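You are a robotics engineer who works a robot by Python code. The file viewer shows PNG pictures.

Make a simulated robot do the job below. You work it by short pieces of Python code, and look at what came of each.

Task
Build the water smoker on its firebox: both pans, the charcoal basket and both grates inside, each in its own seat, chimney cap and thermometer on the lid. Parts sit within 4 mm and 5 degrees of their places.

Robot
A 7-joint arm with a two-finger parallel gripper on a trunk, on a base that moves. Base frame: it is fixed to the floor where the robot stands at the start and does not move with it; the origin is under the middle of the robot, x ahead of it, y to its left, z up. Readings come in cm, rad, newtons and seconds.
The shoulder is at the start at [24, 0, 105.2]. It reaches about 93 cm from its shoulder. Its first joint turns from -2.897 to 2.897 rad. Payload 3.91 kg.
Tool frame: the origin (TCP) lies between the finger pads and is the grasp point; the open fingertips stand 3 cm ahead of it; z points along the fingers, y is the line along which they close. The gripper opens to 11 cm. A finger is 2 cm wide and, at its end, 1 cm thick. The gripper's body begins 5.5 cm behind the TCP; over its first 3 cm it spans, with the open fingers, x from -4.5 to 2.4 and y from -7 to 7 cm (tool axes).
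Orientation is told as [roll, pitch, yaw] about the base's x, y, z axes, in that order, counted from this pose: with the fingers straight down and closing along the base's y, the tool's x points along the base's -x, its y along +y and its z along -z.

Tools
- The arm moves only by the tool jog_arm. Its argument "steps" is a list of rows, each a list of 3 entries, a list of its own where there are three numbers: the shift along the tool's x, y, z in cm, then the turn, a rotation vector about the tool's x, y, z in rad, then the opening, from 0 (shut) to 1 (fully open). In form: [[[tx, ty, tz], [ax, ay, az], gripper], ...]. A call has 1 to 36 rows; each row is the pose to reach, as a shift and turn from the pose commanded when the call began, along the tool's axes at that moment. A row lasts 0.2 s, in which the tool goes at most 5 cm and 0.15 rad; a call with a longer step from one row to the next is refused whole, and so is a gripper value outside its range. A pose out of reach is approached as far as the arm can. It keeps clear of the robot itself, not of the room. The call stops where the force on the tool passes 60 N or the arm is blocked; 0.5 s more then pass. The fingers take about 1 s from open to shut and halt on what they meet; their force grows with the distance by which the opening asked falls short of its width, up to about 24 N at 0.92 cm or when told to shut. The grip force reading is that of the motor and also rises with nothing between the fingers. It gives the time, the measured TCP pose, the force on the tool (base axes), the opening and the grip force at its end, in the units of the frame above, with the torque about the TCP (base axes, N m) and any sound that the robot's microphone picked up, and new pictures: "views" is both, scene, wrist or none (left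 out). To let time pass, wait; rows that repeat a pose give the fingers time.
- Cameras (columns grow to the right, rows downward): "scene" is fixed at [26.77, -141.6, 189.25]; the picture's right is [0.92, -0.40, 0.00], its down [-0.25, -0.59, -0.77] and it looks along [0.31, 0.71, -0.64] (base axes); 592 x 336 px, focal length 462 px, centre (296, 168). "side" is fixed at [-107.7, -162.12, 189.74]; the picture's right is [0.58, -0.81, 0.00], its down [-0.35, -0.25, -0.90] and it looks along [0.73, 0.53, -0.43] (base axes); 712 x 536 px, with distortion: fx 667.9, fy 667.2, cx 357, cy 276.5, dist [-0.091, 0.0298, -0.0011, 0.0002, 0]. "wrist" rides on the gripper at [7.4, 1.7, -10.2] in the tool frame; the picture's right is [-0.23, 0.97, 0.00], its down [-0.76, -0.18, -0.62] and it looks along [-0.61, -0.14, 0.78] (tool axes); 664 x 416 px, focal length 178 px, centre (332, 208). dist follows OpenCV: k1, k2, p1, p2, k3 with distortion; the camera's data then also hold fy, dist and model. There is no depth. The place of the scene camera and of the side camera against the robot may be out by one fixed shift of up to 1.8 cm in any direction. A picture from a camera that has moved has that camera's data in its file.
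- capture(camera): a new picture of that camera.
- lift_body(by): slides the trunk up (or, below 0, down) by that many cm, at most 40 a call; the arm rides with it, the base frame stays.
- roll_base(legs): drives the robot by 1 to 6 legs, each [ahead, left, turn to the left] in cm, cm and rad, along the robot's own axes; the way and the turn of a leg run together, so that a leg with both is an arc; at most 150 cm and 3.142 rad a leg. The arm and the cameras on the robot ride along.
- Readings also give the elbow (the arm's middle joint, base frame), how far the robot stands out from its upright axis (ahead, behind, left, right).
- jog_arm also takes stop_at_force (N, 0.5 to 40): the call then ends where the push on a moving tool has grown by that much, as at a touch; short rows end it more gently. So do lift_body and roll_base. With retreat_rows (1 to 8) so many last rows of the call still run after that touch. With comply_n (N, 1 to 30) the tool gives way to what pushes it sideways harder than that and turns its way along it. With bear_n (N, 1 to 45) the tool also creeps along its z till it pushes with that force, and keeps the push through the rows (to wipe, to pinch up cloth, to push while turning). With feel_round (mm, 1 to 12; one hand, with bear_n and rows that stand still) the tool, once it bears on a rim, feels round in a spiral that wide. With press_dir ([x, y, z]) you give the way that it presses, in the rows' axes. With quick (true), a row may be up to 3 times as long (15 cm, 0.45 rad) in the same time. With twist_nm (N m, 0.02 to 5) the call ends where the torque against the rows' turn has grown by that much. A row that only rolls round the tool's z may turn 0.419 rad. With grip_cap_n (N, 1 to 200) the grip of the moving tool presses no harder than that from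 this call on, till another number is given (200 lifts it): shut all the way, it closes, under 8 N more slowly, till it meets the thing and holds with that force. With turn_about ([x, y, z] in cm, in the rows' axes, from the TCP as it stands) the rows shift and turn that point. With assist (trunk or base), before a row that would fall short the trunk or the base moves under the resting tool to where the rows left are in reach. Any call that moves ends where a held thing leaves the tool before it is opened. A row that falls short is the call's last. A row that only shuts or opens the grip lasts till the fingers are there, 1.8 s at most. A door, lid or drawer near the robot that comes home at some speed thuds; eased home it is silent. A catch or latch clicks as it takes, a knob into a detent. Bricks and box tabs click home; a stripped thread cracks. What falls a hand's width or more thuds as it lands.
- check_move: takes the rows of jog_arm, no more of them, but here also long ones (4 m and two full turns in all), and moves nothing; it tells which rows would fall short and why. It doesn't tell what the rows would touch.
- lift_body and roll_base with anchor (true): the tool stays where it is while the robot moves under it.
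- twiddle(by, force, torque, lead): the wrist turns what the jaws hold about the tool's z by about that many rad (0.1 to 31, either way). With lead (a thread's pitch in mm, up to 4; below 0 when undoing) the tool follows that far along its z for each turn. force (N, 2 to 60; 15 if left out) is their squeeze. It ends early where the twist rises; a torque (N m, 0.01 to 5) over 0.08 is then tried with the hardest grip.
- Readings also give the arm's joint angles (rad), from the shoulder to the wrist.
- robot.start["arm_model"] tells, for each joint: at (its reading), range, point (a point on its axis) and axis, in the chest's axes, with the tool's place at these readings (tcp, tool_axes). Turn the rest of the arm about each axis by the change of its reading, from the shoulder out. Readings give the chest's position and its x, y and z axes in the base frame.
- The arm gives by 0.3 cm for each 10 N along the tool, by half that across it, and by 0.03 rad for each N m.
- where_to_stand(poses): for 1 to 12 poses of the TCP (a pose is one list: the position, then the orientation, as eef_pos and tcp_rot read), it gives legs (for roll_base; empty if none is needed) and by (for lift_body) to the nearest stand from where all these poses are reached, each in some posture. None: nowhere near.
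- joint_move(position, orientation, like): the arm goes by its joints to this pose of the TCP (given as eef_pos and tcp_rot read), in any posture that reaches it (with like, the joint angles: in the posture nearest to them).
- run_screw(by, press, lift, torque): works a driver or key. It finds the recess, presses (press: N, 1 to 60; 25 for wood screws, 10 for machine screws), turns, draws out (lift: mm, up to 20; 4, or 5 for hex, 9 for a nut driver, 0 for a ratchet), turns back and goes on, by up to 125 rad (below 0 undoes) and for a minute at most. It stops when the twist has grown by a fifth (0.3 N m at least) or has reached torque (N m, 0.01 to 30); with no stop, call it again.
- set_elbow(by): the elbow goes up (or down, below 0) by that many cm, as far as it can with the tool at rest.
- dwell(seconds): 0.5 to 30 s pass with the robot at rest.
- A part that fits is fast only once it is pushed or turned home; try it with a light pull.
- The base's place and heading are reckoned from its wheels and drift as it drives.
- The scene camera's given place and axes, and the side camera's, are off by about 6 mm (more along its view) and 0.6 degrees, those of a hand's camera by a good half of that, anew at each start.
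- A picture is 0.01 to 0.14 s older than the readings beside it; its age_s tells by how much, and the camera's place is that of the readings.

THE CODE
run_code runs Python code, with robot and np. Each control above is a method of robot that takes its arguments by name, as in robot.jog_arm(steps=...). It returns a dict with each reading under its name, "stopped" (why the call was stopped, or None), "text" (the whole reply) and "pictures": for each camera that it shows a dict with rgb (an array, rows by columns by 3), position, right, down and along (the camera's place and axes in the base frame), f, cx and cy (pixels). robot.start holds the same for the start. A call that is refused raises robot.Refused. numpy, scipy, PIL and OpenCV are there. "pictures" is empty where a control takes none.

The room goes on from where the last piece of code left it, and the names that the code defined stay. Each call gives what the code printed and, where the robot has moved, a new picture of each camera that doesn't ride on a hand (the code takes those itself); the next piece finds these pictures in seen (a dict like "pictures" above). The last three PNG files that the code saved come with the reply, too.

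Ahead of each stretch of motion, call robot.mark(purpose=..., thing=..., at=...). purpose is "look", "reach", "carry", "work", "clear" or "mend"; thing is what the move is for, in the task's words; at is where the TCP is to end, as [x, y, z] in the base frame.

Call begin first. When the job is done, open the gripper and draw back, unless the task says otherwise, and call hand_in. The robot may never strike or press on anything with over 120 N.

Request:
begin()

```text
The code runs in /workdir/runs/start0.
t: 0.0
eef_pos: [39.97, -38.44, 111.59]
tcp_rot: [0.001, 0.0, -0.001]
ft_force: [-0.3, 0.1, 0.7]
wrist_torque: [0.01, -0.01, -0.04]
finger_gap: 11.02
gripper_force: 0.1
joint angles: [0.12, 2.026, 1.176, 1.827, 1.016, 1.794, 1.037]
elbow: [54.96, -7.13, 122.53]
trunk travel left (down, up): [-56.7, 11.5]
robot x, y, heading: [-0.13, -0.27, 0.001]
stands out: [62.7, 34.0, 34.0, 45.4]
chest position: [14.11, 0.08, 105.22]
chest axes: [[1.0, 0.0, 0.0], [0.0, 1.0, 0.0], [0.0, 0.0, 1.0]]
at 0 s; pictures: scene, side
```

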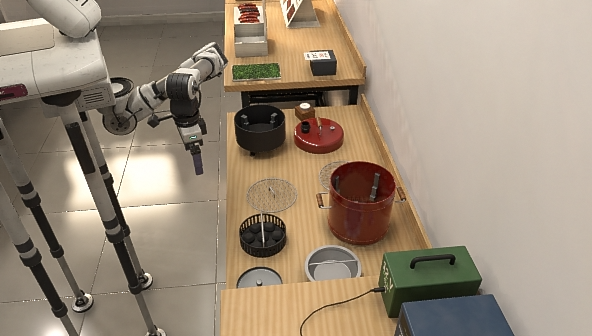

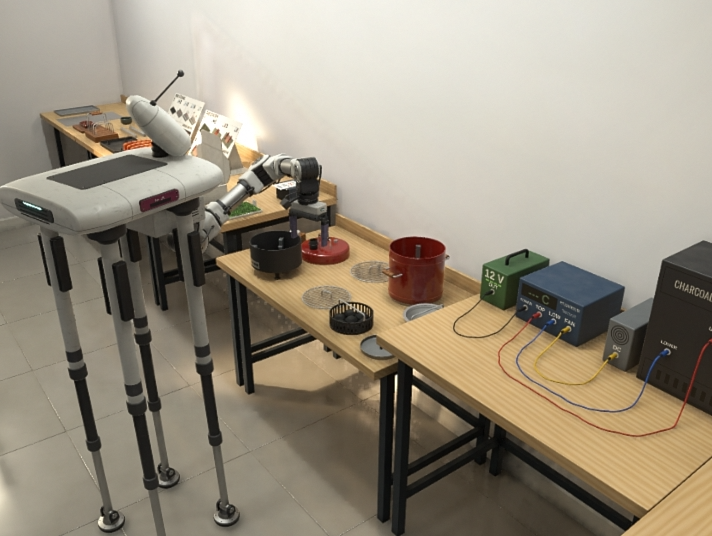

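```python
from PIL import Image
import cv2, json
print({k:v for k,v in robot.start.items() if k not in('pictures','text')})
def cap(c):
    r=robot.capture(camera=c); return r['pictures'][c]
P={c:cap(c) for c in ['scene','side','wrist']}
for c in P: print(c,{k:v for k,v in P[c].items() if k!='rgb'})
def crop(p,box,s,name):
    im=Image.fromarray(p['rgb'] if isinstance(p,dict) else p).crop(box); im=im.resize((int(im.width*s),int(im.height*s)),Image.BICUBIC); im.save(name); return im
crop(P['scene'],(215,85,435,305),5,'a.png')
crop(P['side'],(230,200,470,380),5,'b.png')
crop(P['wrist'],(0,0,664,416),2,'c.png')
```

```text
{'stopped': None, 't': 0.0, 'eef_pos': [39.97, -38.44, 111.59], 'tcp_rot': [0.001, 0.0, -0.001], 'ft_force': [-0.3, 0.1, 0.7], 'wrist_torque': [0.01, -0.01, -0.04], 'finger_gap': 11.02, 'gripper_force': 0.1, 'joint angles': [0.12, 2.026, 1.176, 1.827, 1.016, 1.794, 1.037], 'elbow': [54.96, -7.13, 122.53], 'trunk travel left (down, up)': [-56.7, 11.5], 'robot x, y, heading': [-0.13, -0.27, 0.001], 'stands out': [62.7, 34.0, 34.0, 45.4], 'chest position': [14.11, 0.08, 105.22], 'chest axes': [[1.0, 0.0, 0.0], [0.0, 1.0, 0.0], [0.0, 0.0, 1.0]], 'arm_model': {'at': [0.12025, 2.02703, 1.17653, 1.82771, 1.01613, 1.7935, 1.03725], 'range': [[-2.86234, 2.86234], [-1.15192, 2.16421], [-2.56563, 2.56563], [0.03491, 2.56563], [-2.86234, 2.86234], [-2.00713, 2.00713], [-3.00197, 3.00197]], 'point': [[10.0, 0.0, 10.0], [10.0, 0.0, 0.0], [19.63, -1.16, 4.76], [41.1, -7.04, 17.08], [38.18, -17.88, 21.44], [26.03, -38.43, 26.87], [26.03, -38.44, 19.87]], 'axis': [[0.0, 0.0, -1.0], [-0.12, -0.9928, 0.0], [0.8912, -0.1077, 0.4406], [0.3577, -0.4302, -0.8288], [-0.4961, -0.8395, 0.2217], [0.8609, -0.5088, 0.0002], [-0.0002, -0.0008, -1.0]], 'slides': [False, False, False,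 False, False, False, False], 'tcp': [26.03, -38.45, 6.37], 'tool_axes': [[-1.0, 0.0003, 0.0002], [0.0003, 1.0, -0.0008], [-0.0002, -0.0008, -1.0]]}}
scene {'position': array([  26.77, -141.6 ,  189.25]), 'right': array([ 0.9179, -0.3967,  0.    ]), 'down': array([-0.253 , -0.5854, -0.7703]), 'along': array([ 0.3056,  0.7071, -0.6377]), 'f': 461.6, 'cx': 296.0, 'cy': 168.0, 'age_s': 0.033}
side {'position': array([-107.7 , -162.12,  189.74]), 'right': array([ 0.5847, -0.8113,  0.    ]), 'down': array([-0.3514, -0.2532, -0.9013]), 'along': array([ 0.7312,  0.527 , -0.4331]), 'f': 667.9, 'cx': 357.0, 'cy': 276.5, 'fy': 667.2, 'dist': array([-0.091 ,  0.0298, -0.0011,  0.0002,  0.    ]), 'model': 'radial', 'age_s': 0.039}
wrist {'position': array([ 32.66, -36.65, 121.76]), 'right': array([2.277e-01, 9.738e-01, 5.000e-04]), 'down': array([ 0.7601, -0.178 ,  0.625 ]), 'along': array([ 0.6087, -0.1419, -0.7806]), 'f': 178.1, 'cx': 332.0, 'cy': 208.0, 'age_s': 0.031}
at 0 s; pictures: a.png, b.png, c.png
```

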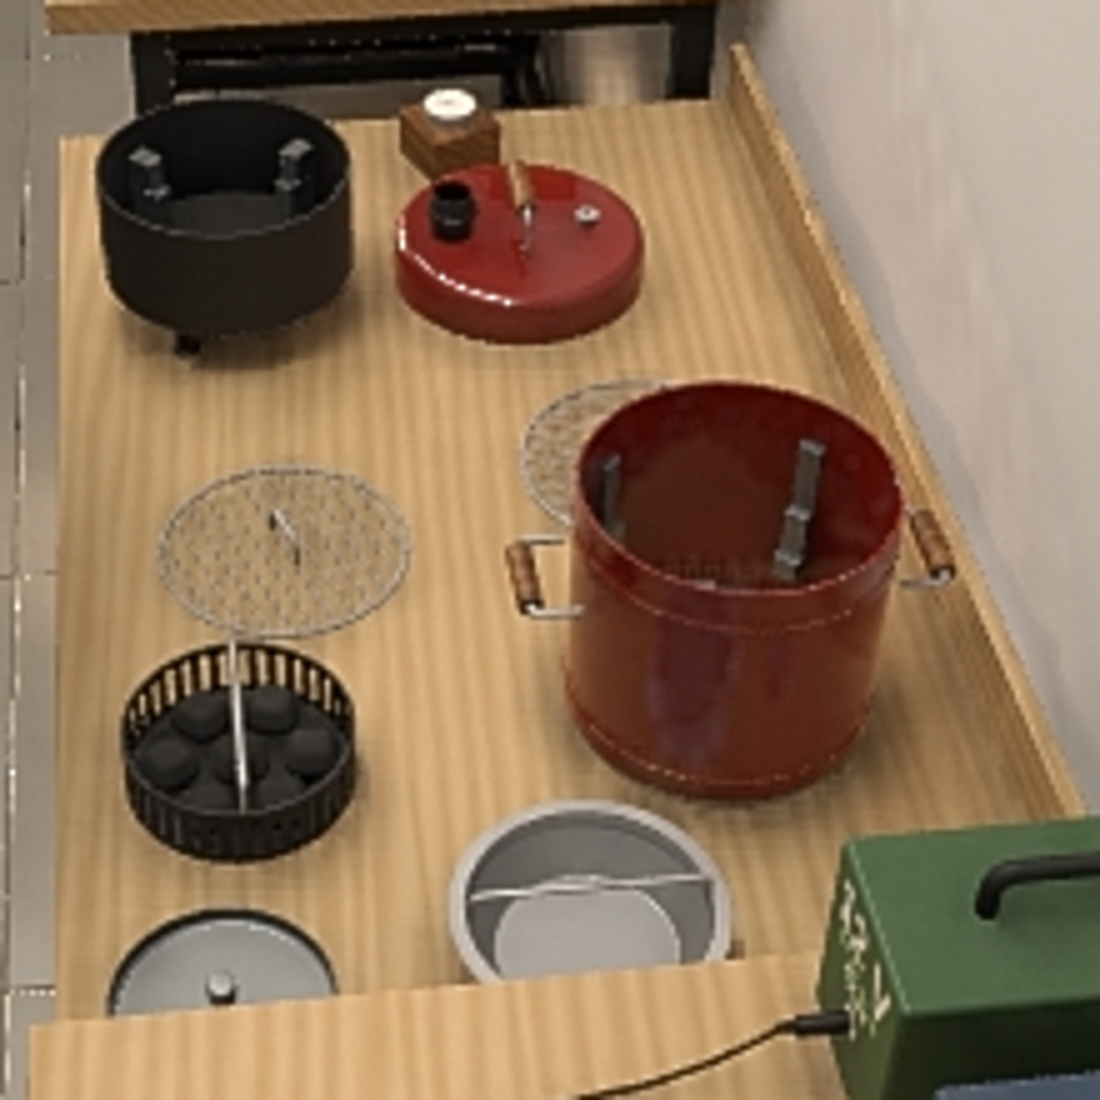

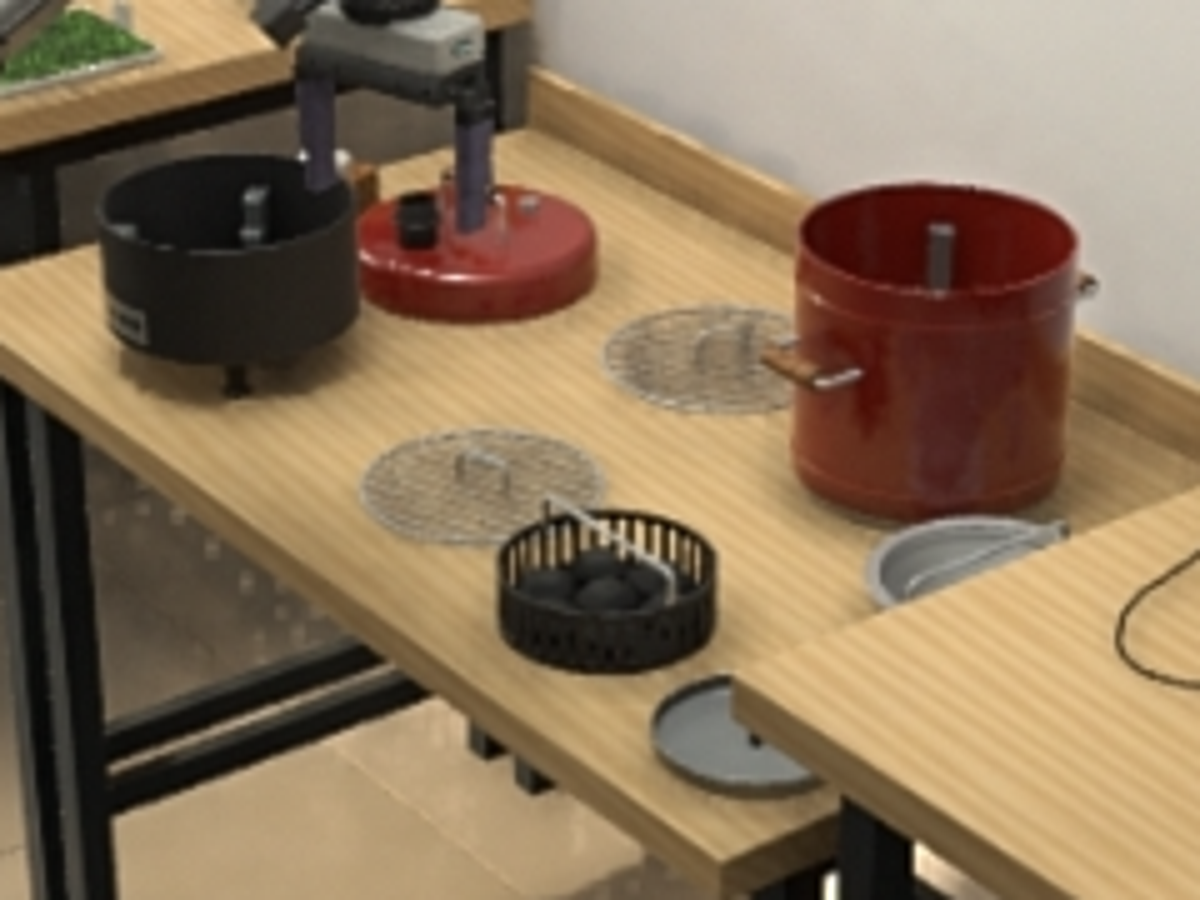

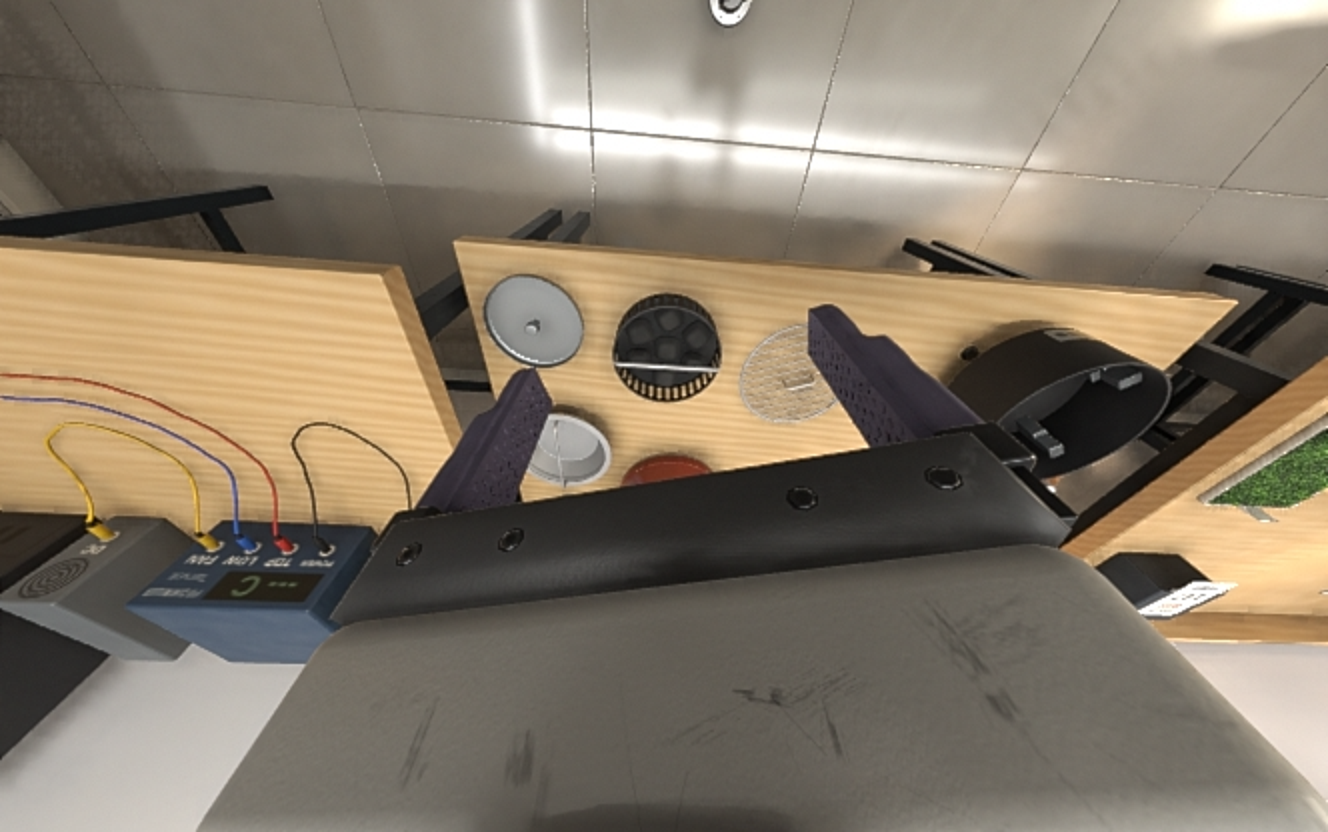

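```python
from scipy.spatial.transform import Rotation as Rot
from scipy.optimize import least_squares
def avg(c,n=6):
    ps=[cap(c) for _ in range(n)]
    p=dict(ps[0]); p['rgb']=np.mean([q['rgb'].astype(float) for q in ps],0).round().astype(np.uint8); return p
def axes(p): return np.array([p['right'],p['down'],p['along']],float)
def proj(p,X):
    X=np.asarray(X,float); c=(X-p['position'])@axes(p).T
    x=c[...,0]/c[...,2]; y=c[...,1]/c[...,2]
    if 'dist' in p:
        k1,k2,p1,p2,k3=p['dist']; r2=x*x+y*y; g=1+k1*r2+k2*r2**2+k3*r2**3
        x,y=x*g+2*p1*x*y+p2*(r2+2*x*x), y*g+p1*(r2+2*y*y)+2*p2*x*y
    return np.stack([p['cx']+p['f']*x,p['cy']+p.get('fy',p['f'])*y],-1)
def ray(p,u,v):
    x=(u-p['cx'])/p['f']; y=(v-p['cy'])/p.get('fy',p['f'])
    if 'dist' in p:
        x,y=cv2.undistortPoints(np.array([[[x,y]]],float),np.eye(3),np.array(p['dist']))[0,0]
    d=np.array([x,y,1])@axes(p); return d/np.linalg.norm(d)
def onz(p,u,v,z):
    d=ray(p,u,v); return p['position']+d*(z-p['position'][2])/d[2]
def tri(obs):
    A=np.zeros((3,3));b=np.zeros(3)
    for p,u,v in obs:
        d=ray(p,u,v);M=np.eye(3)-np.outer(d,d);A+=M;b+=M@p['position']
    X=np.linalg.solve(A,b); return X.round(2),[ (proj(p,X)-[u,v]).round(1) for p,u,v in obs]
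np.set_printoptions(suppress=True,precision=3,linewidth=150)
P0={c:avg(c) for c in P}
S,D,W=P0['scene'],P0['side'],P0['wrist']
a=lambda u,v:(S,215+u/5,85+v/5); b=lambda u,v:(D,230+u/5,200+v/5); c=lambda u,v:(W,u/2,v/2)
print('corner near right',tri([b(722,865),c(455,240)]))
print('corner near left',tri([a(60,138),c(1237,300)]))
print('ash knob',tri([a(220,985),c(532,327)]))
print('basket bar',tri([a(233,640),b(548,497),c(718,371)]))
print('basket bar2',tri([a(243,785),b(672,572),c(615,365)]))
print('grate',tri([a(283,522),b(485,458),c(800,384)]))
print('thermo port',tri([a(586,213),b(530,202)]))
print('chimney',tri([a(452,193),b(418,203)]))
print('back corner',tri([a(735,45),b(532,65)]))
crop(S,(290,225,400,300),10,'a.png')
crop(D,(370,225,490,335),9,'b.png')
crop(W,(220,110,440,260),6,'c.png')
```

```text
corner near right (array([ 37.01, -64.71,  72.61]), [array([ 0.5, -0.3]), array([ 0.2, -0.7])])
corner near left (array([69.57, 38.56, 71.86]), [array([ 0., -0.]), array([-0.1,  0. ])])
ash knob (array([ 49.81, -59.6 ,  74.85]), [array([-1.1,  0.7]), array([0.6, 1.3])])
basket bar (array([ 59.65, -35.08,  79.03]), [array([-1.4, -2.8]), array([2.7, 1.8]), array([ 0.5, -0.7])])
basket bar2 (array([ 55.39, -48.56,  79.62]), [array([-1.6, -1.3]), array([2.1, 0.9]), array([ 0.8, -0. ])])
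grate (array([ 67.87, -22.54,  75.3 ]), [array([-1.5, -0.5]), array([1.9, 1.1]), array([1.5, 0.7])])
thermo port (array([105.58,   2.38,  77.24]), [array([-0.6, -1.6]), array([0.9, 1.3])])
chimney (array([94.62,  5.98, 79.98]), [array([-0.6, -1.6]), array([0.9, 1.3])])
back corner (array([130.57,  21.03,  78.14]), [array([-0.7, -2.1]), array([1.2, 1.8])])
at 0 s; pictures: a.png, b.png, c.png
```

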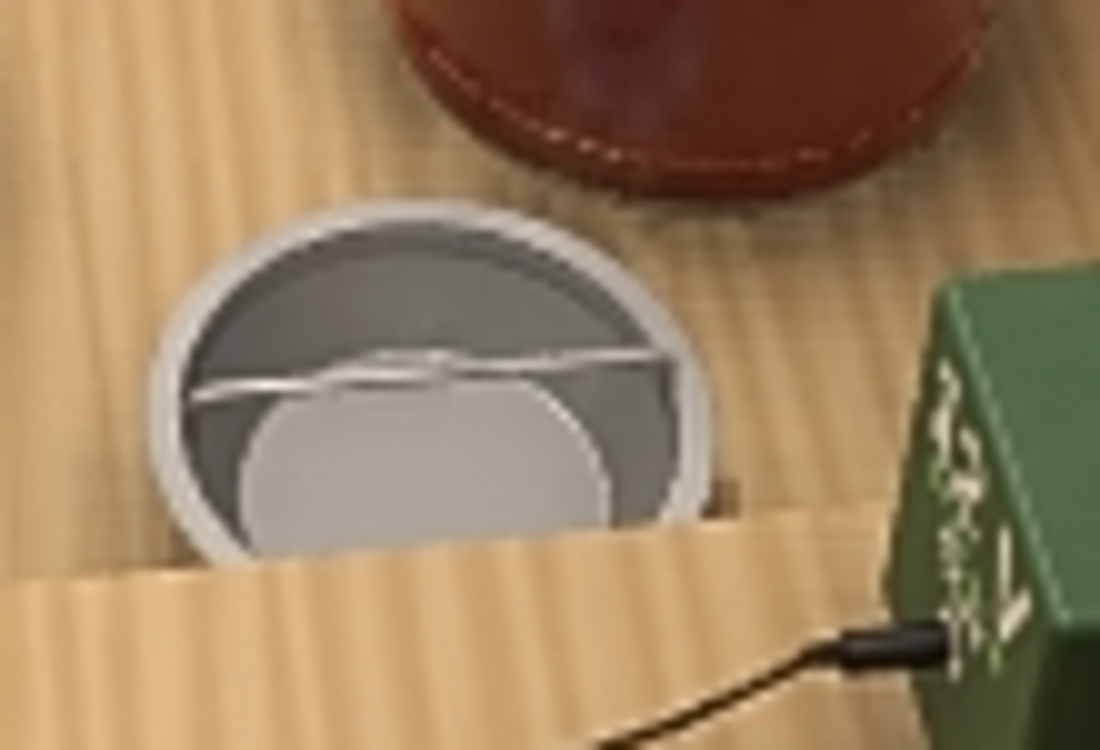

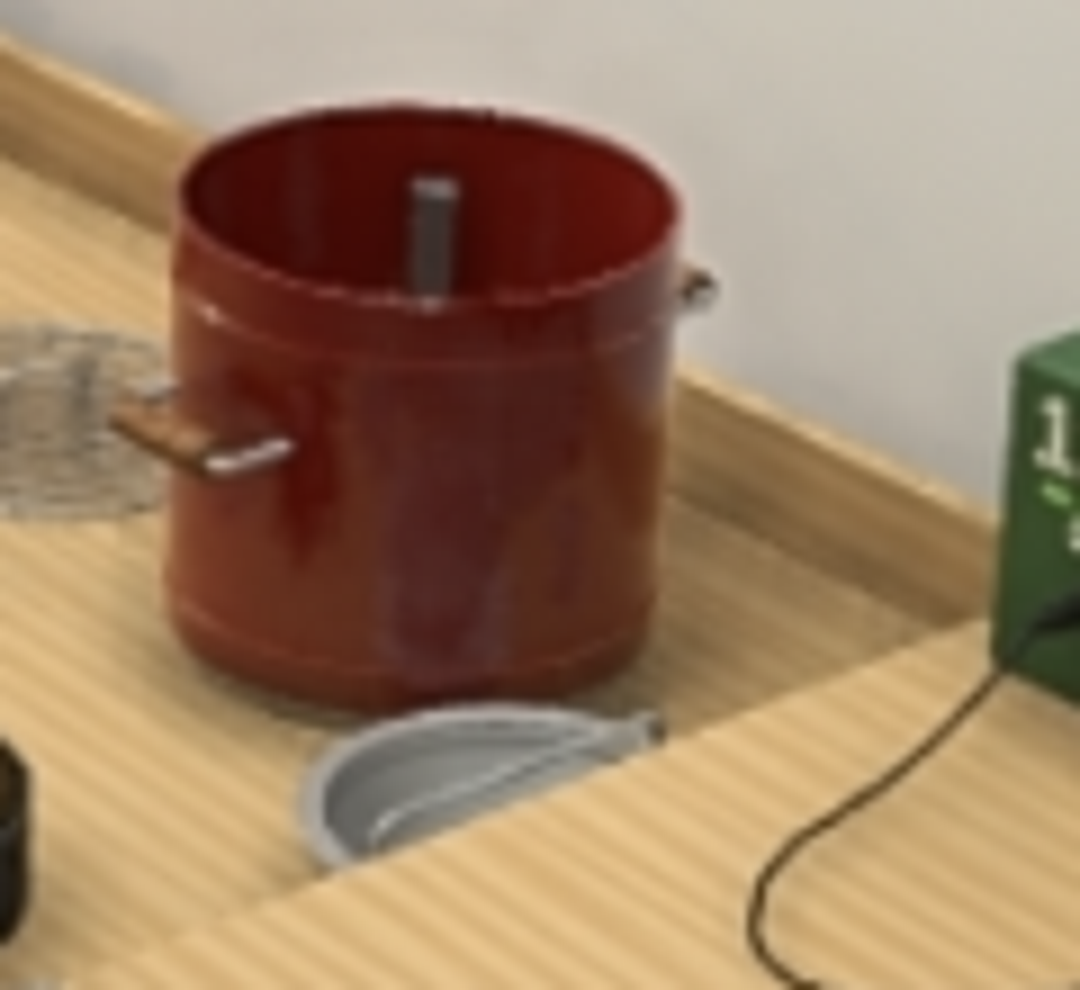

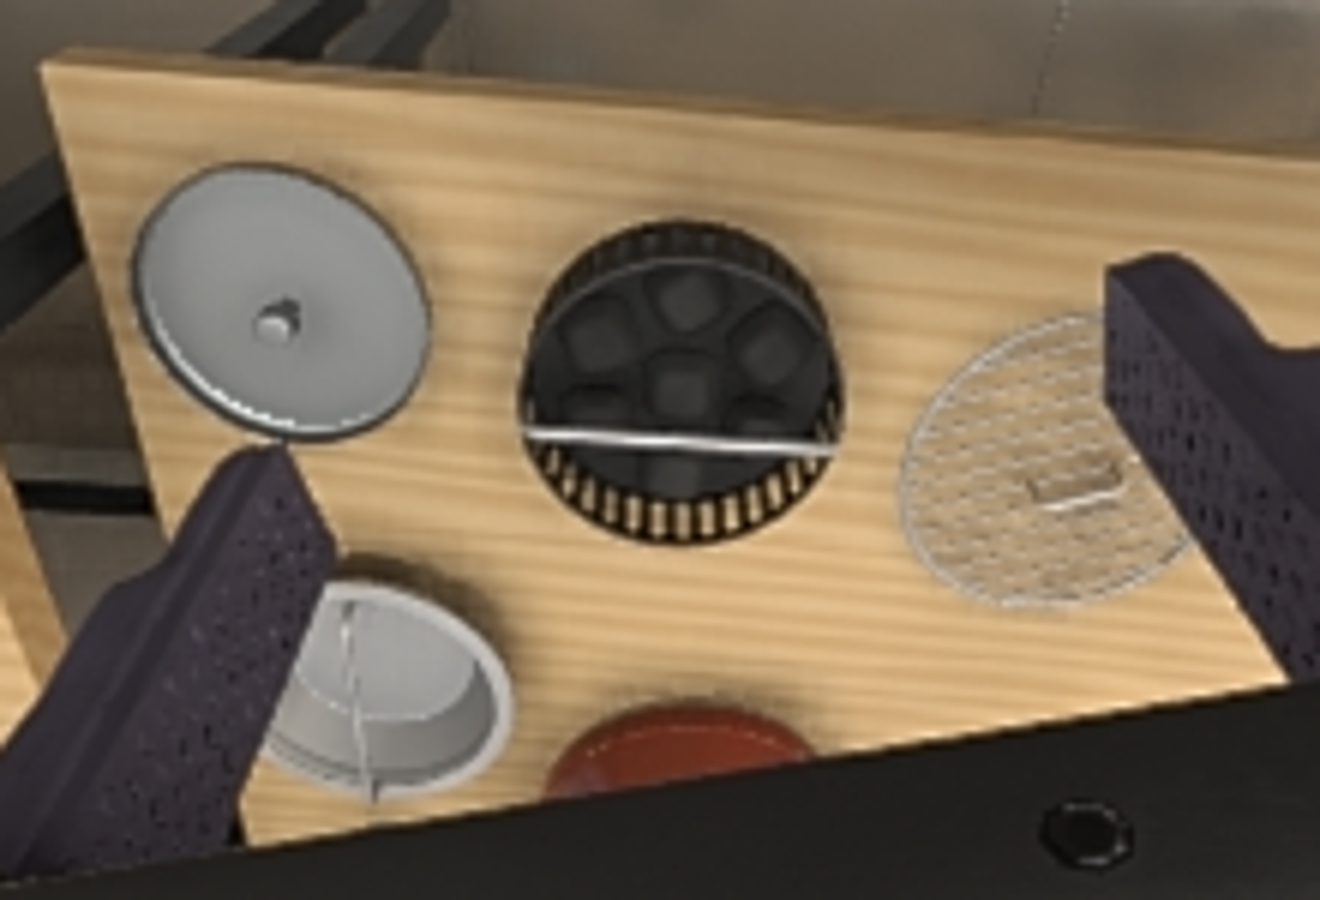

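```python
from PIL import ImageDraw
def circ(q,n=180):
    t=np.linspace(0,2*np.pi,n,endpoint=False)
    return np.stack([q[0]+q[3]*np.cos(t),q[1]+q[3]*np.sin(t),np.full(n,q[2])],-1)
def cres(q,obs):
    r=[]
    for p,u,v in obs:
        X=onz(p,u,v,q[2]); d=X[:2]-q[:2]; n=d/np.linalg.norm(d)
        C=np.array([*(q[:2]+n*q[3]),q[2]]); T=np.array([-n[1],n[0],0])
        a0=proj(p,C); t=proj(p,C+T*0.01)-a0; t/=np.linalg.norm(t)
        e=np.array([u,v])-a0
        r.append(e[0]*t[1]-e[1]*t[0])
    return np.array(r)
def fitc(obs,q0,fix={}):
    q0=np.array(q0,float)
    for k in fix:q0[k]=fix[k]
    fr=[i for i in range(4) if i not in fix]
    def f(x):
        q=q0.copy();q[fr]=x;return cres(q,obs)
    s=least_squares(f,q0[fr],loss='soft_l1',f_scale=0.5);q=q0.copy();q[fr]=s.x
    return q,np.sqrt(np.mean(s.fun**2)).round(2)
O={}
O['fire']=fitc([a(97,175),a(225,100),a(350,160),a(225,237),a(130,220),a(320,210),b(98,205),b(230,155),b(355,200),b(230,253),b(140,240),b(320,238)],[77,13,85,11])
O['bodytop']=fitc([a(578,475),a(735,380),a(905,495),a(750,592),a(630,562),a(860,565),b(797,235),b(935,183),b(1078,243),b(940,293),b(840,278),b(1040,280)],[92,-42,92,11])
O['basket']=fitc([a(122,735),a(238,645),a(355,725),a(240,815),b(497,560),b(607,510),b(717,562),b(607,617),c(614,358),c(666,306),c(720,360),c(666,401)],[57,-42,77,7])
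O['ash']=fitc([a(108,1005),a(220,908),a(335,990),a(140,940),b(652,725),b(720,676),b(760,785),b(680,765),c(484,308),c(522,274),c(584,325),c(545,367)],[50,-60,73,7])
O['g1']=fitc([a(158,555),a(287,466),a(412,545),a(285,636),b(360,487),b(483,428),b(606,485),b(470,544),c(740,383),c(785,421),c(795,326)],[68,-22,72,9])
O['g2']=fitc([a(520,455),a(640,381),a(555,515),a(550,408),b(603,355),b(720,305),b(720,413),b(640,395),b(790,408),b(790,315)],[98,-20,72,9])
O['water']=fitc([a(448,910),a(585,800),a(732,915),a(478,980),a(490,835),a(690,838),b(866,578),b(975,516),b(885,608),b(910,530),c(611,453),c(560,413),c(572,486)],[75,-62,77,8])
for k in O: print(k,O[k])
print('thermo',tri([a(450,103),b(328,158)]))
print('capknob',tri([(S,290+72.0,225+49.0),(D,370+650/9,225+722/9)]))
print('g2 handle',onz(D,230+725/5,200+322/5,75))
print('body handle near',tri([a(522,575),b(790,365)]),'far',tri([a(945,572),b(1090,287)]))
print('next table corner',tri([a(30,1025),b(733,672),c(385,267)]))
crop(S,(225,90,355,165),9,'a.png')
crop(D,(240,220,400,300),8,'b.png')
crop(W,(460,150,600,260),8,'c.png')
```

```text
fire (array([75.783,  9.523, 85.942, 10.488]), np.float64(1.71))
bodytop (array([ 90.426, -47.762,  92.007,  10.588]), np.float64(1.18))
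basket (array([ 57.457, -41.92 ,  76.966,   7.592]), np.float64(1.5))
ash (array([ 49.826, -59.633,  73.738,   7.035]), np.float64(1.31))
g1 (array([ 68.383, -22.331,  72.369,   9.4  ]), np.float64(1.5))
g2 (array([ 97.657, -24.697,  73.009,   9.929]), np.float64(1.25))
water (array([ 72.384, -64.157,  76.383,   8.724]), np.float64(1.37))
thermo (array([101.75,  22.2 ,  77.91]), [array([-0.5, -1.6]), array([0.9, 1.4])])
capknob (array([ 78.94, -67.46,  77.32]), [array([-5. , -8.2]), array([6.5, 4.6])])
g2 handle [ 99.705 -21.783  75.   ]
body handle near (array([ 77.33, -43.25,  85.08]), [array([-0.9, -1.9]), array([1.3, 1.3])]) far (array([103.03, -53.95,  84.9 ]), [array([-0.9, -1.7]), array([1.2, 1. ])])
next table corner (array([ 37.19, -65.3 ,  86.06]), [array([-2.7, -1.1]), array([0.8, 1.6]), array([1.5, 3.8])])
at 0 s; pictures: a.png, b.png, c.png
```

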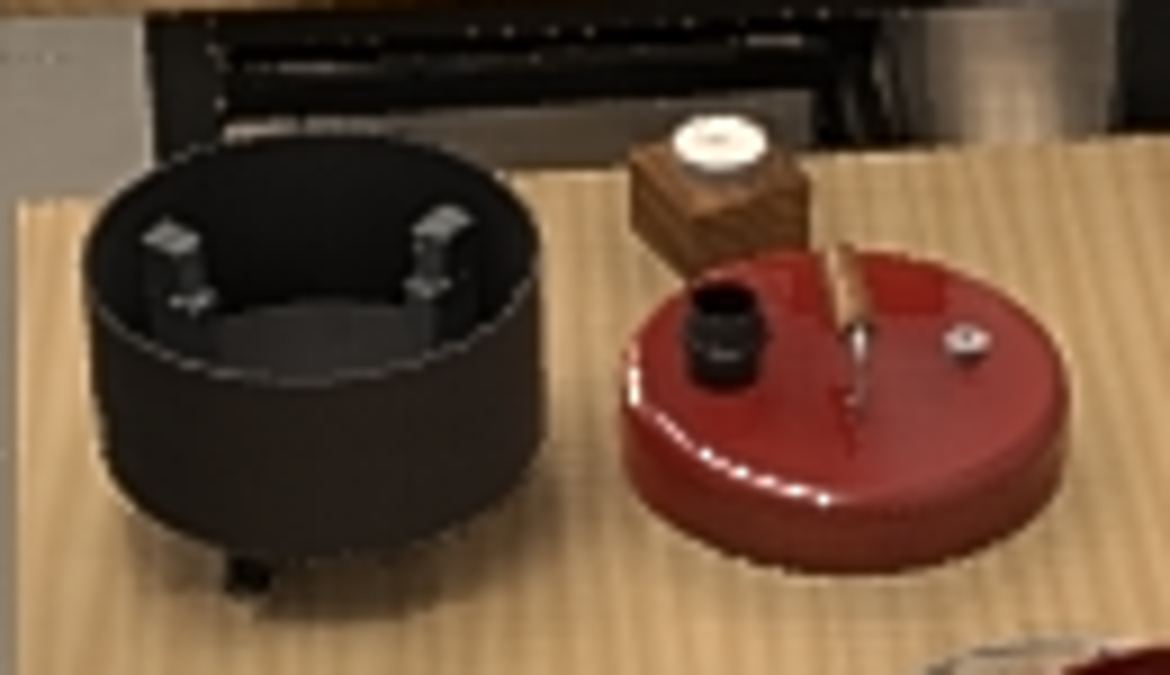

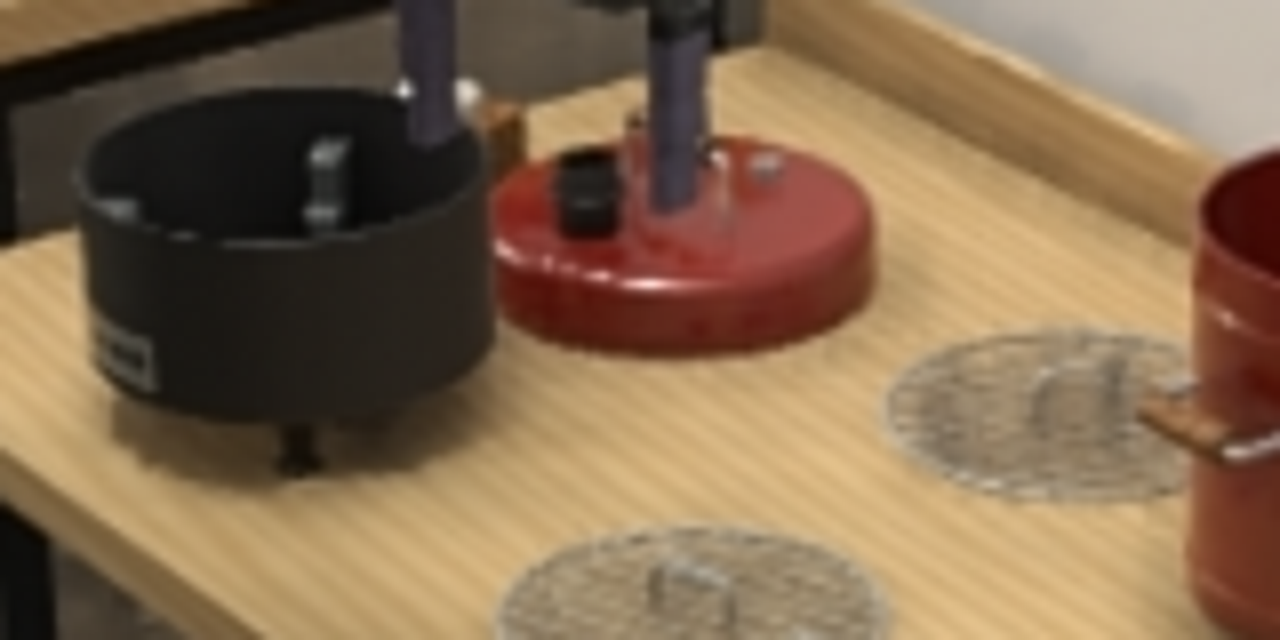

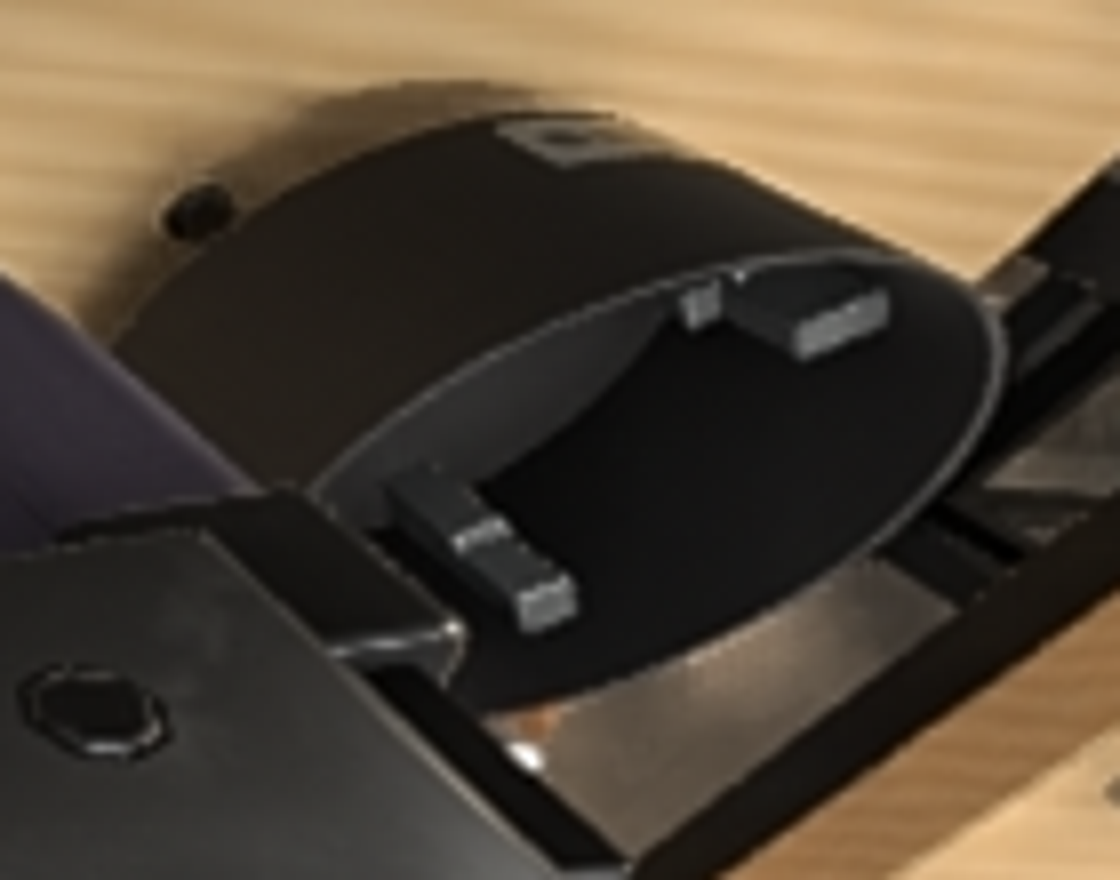

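```python
th=-np.radians(17.5); U=np.array([np.cos(th),np.sin(th),0]); V=np.array([-np.sin(th),np.cos(th),0])
for uv in [(82,305),(143,284)]: print('wheel',onz(S,*uv,2))
for uv in [(111,524),(168,481),(227,519)]: print('wheel',onz(D,*uv,2))
for z in (74,75,76): print('cap?',onz(S,362,274,z),onz(D,442.2,305.2,z))
poses=[[49.8,-59.6,76,0,0,-1.2],[57.5,-42,81,0,0,-0.3],[68,-22.4,77,0,0,0],[75.8,9.5,80,0,0,-0.3],[75.8,9.5,125,0,0,-0.3],[100,4,82,0,0,-0.3],[101.7,22.2,80,0,0,0],[97.7,-24.7,77,0,0,-0.3],[72.4,-64,80,0,0,-0.3],[86,-70,77,0,0,-0.6],[90,-48,95,0,0,-0.3]]
print(robot.where_to_stand(poses=poses)['text'])
print(robot.where_to_stand(poses=poses[:9]+poses[10:])['text'])
# body posts
for nm,uv in [('top',(812,445)),('s1',(797,512)),('s2',(790,555)),('bot',(787,577))]:
    p,u,v=a(*uv)
    for r in (10,9.2,8.5):
        zs=np.linspace(70,95,500); X=np.array([onz(p,u,v,z) for z in zs]); d=np.linalg.norm(X[:,:2]-[90.4,-47.8],axis=1); i=np.argmax(d<r); print(nm,r,X[i])
crop(D,(0,60,380,300),3.5,'a.png')
crop(S,(0,0,250,200),5,'b.png')
```

```text
wheel [-15.385  13.433   2.   ]
wheel [12.754 14.16   2.   ]
wheel [-16.614  16.15    2.   ]
wheel [11.515 17.041  2.   ]
wheel [ 11.305 -16.586   2.   ]
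cap? [ 80.356 -68.602  74.   ] [ 86.223 -60.98   74.   ]
cap? [ 79.891 -69.235  75.   ] [ 84.548 -61.854  75.   ]
cap? [ 79.426 -69.869  76.   ] [ 82.872 -62.727  76.   ]
legs: None
by: None
legs: [[30.0, 0.0, 0.0], [0.0, 0.0, -0.262]]
by: 10.0
top 10 [ 99.268 -43.275  88.086]
top 9.2 [ 98.73  -44.006  88.838]
top 8.5 [ 98.263 -44.639  89.489]
s1 10 [ 99.087 -42.938  81.774]
s1 9.2 [ 98.581 -43.628  82.525]
s1 8.5 [ 98.109 -44.272  83.226]
s2 10 [ 99.087 -42.852  77.615]
s2 9.2 [ 98.535 -43.606  78.467]
s2 8.5 [ 98.081 -44.226  79.168]
bot 10 [ 99.075 -42.891  75.511]
bot 9.2 [ 98.566 -43.587  76.313]
bot 8.5 [ 98.088 -44.239  77.064]
at 0 s; pictures: scene, side, a.png, b.png
```

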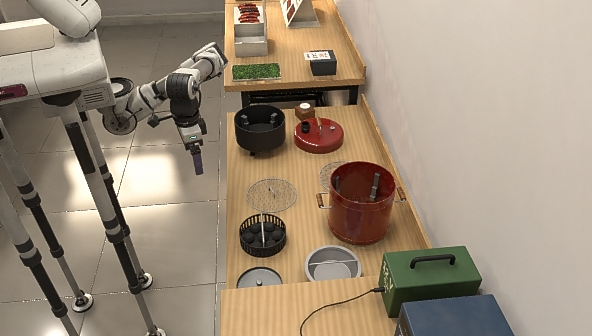

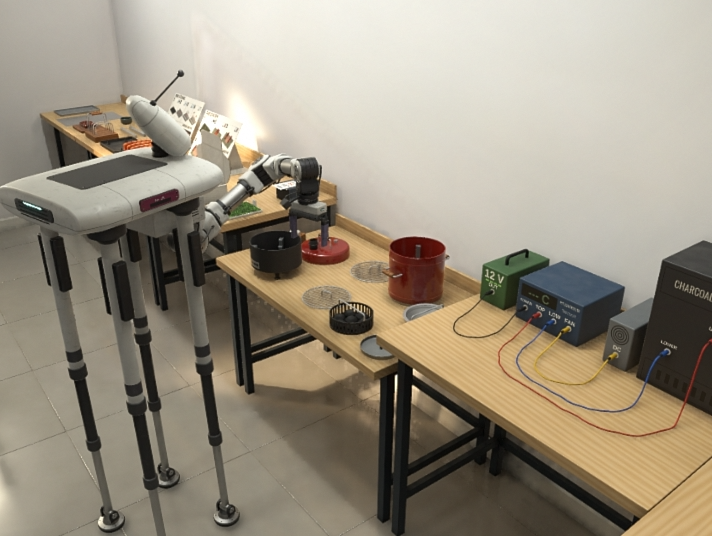

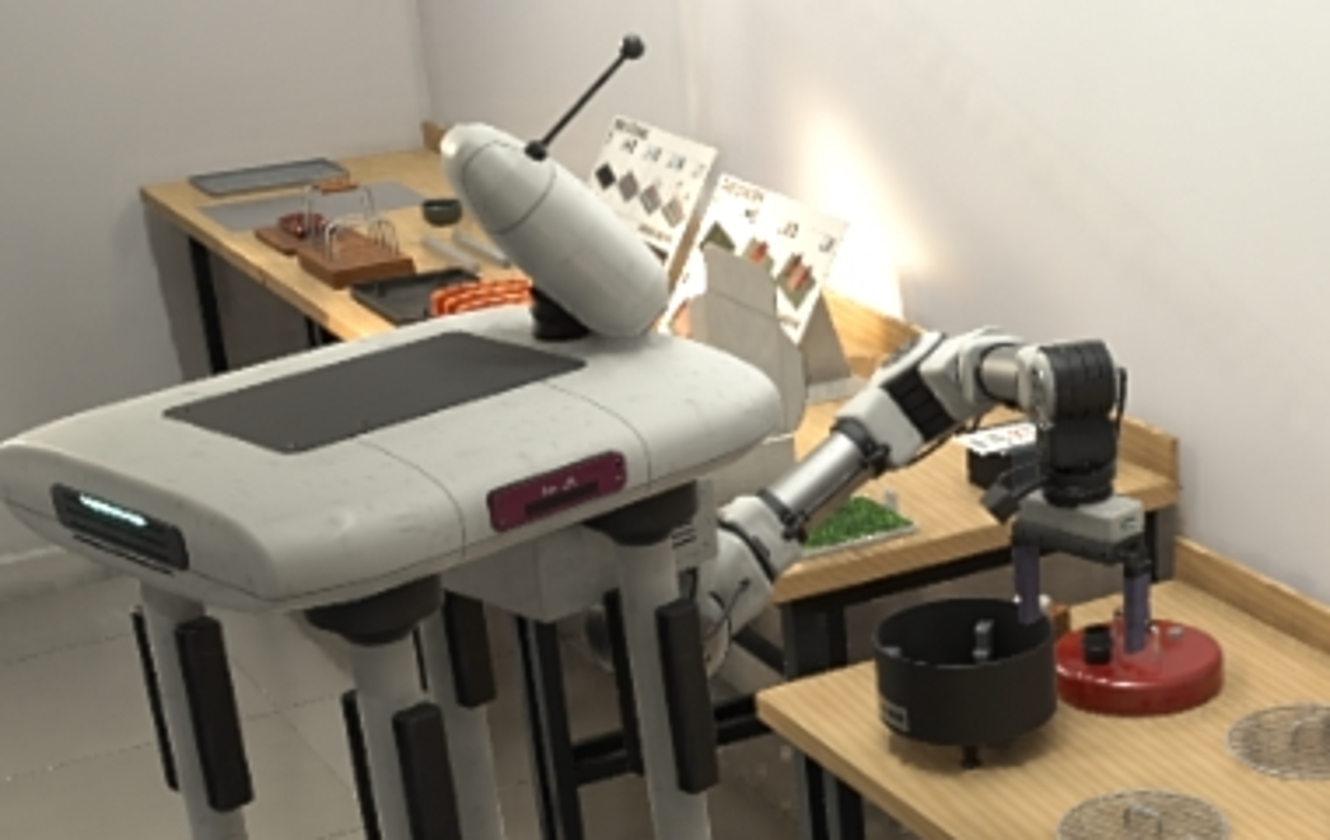

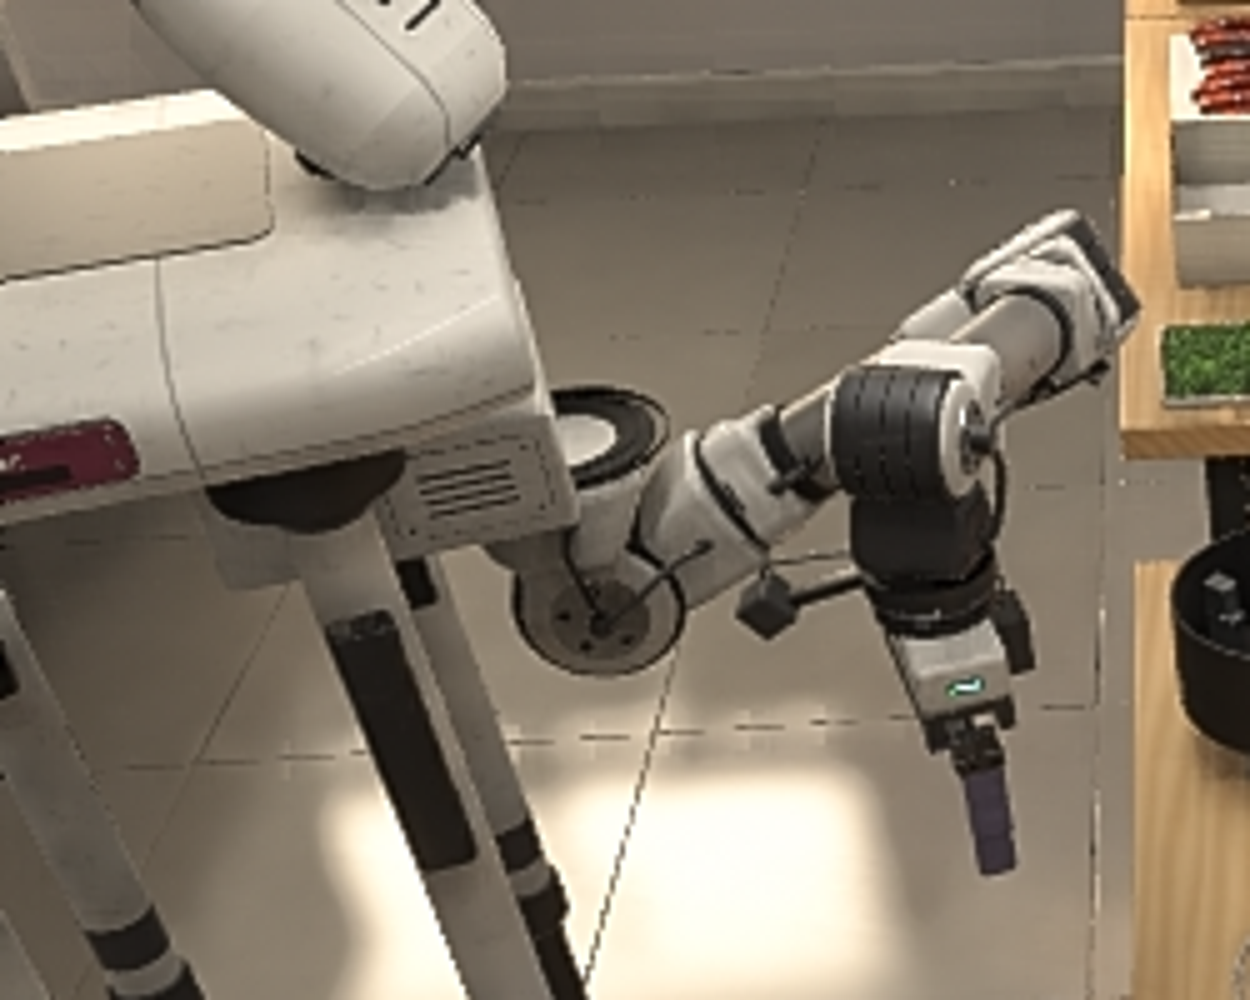

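```python
R0=np.diag([-1.,1,-1])
def Rof(rpy): return Rot.from_euler('xyz',rpy).as_matrix()@R0
def rpyof(R): return Rot.from_matrix(R@R0).as_euler('xyz')
def show(r):
    print({k:r[k] for k in r if k not in('pictures','text','chest axes','stands out','arm_model')})
robot.mark(purpose='reach',thing='ash pan',at=[52,-57,111.6])
r=robot.roll_base(legs=[[26.9,-3.1,-0.305]]); show(r)
W1=avg('wrist',4)
crop(W1,(0,0,664,416),2,'c.png')
```

```text
{'stopped': None, 't': 2.2, 'eef_pos': [53.1, -55.66, 111.63], 'tcp_rot': [0.0, -0.001, -0.301], 'ft_force': [0.1, 0.5, -0.5], 'wrist_torque': [-0.03, 0.03, -0.02], 'finger_gap': 11.02, 'gripper_force': 0.1, 'joint angles': [0.12, 2.026, 1.176, 1.827, 1.016, 1.794, 1.037], 'elbow': [76.86, -30.21, 122.39], 'trunk travel left (down, up)': [-56.7, 11.5], 'robot x, y, heading': [25.91, -6.72, -0.301], 'chest position': [39.62, -11.22, 105.31]}
at 2 s; pictures: scene, side, c.png
```

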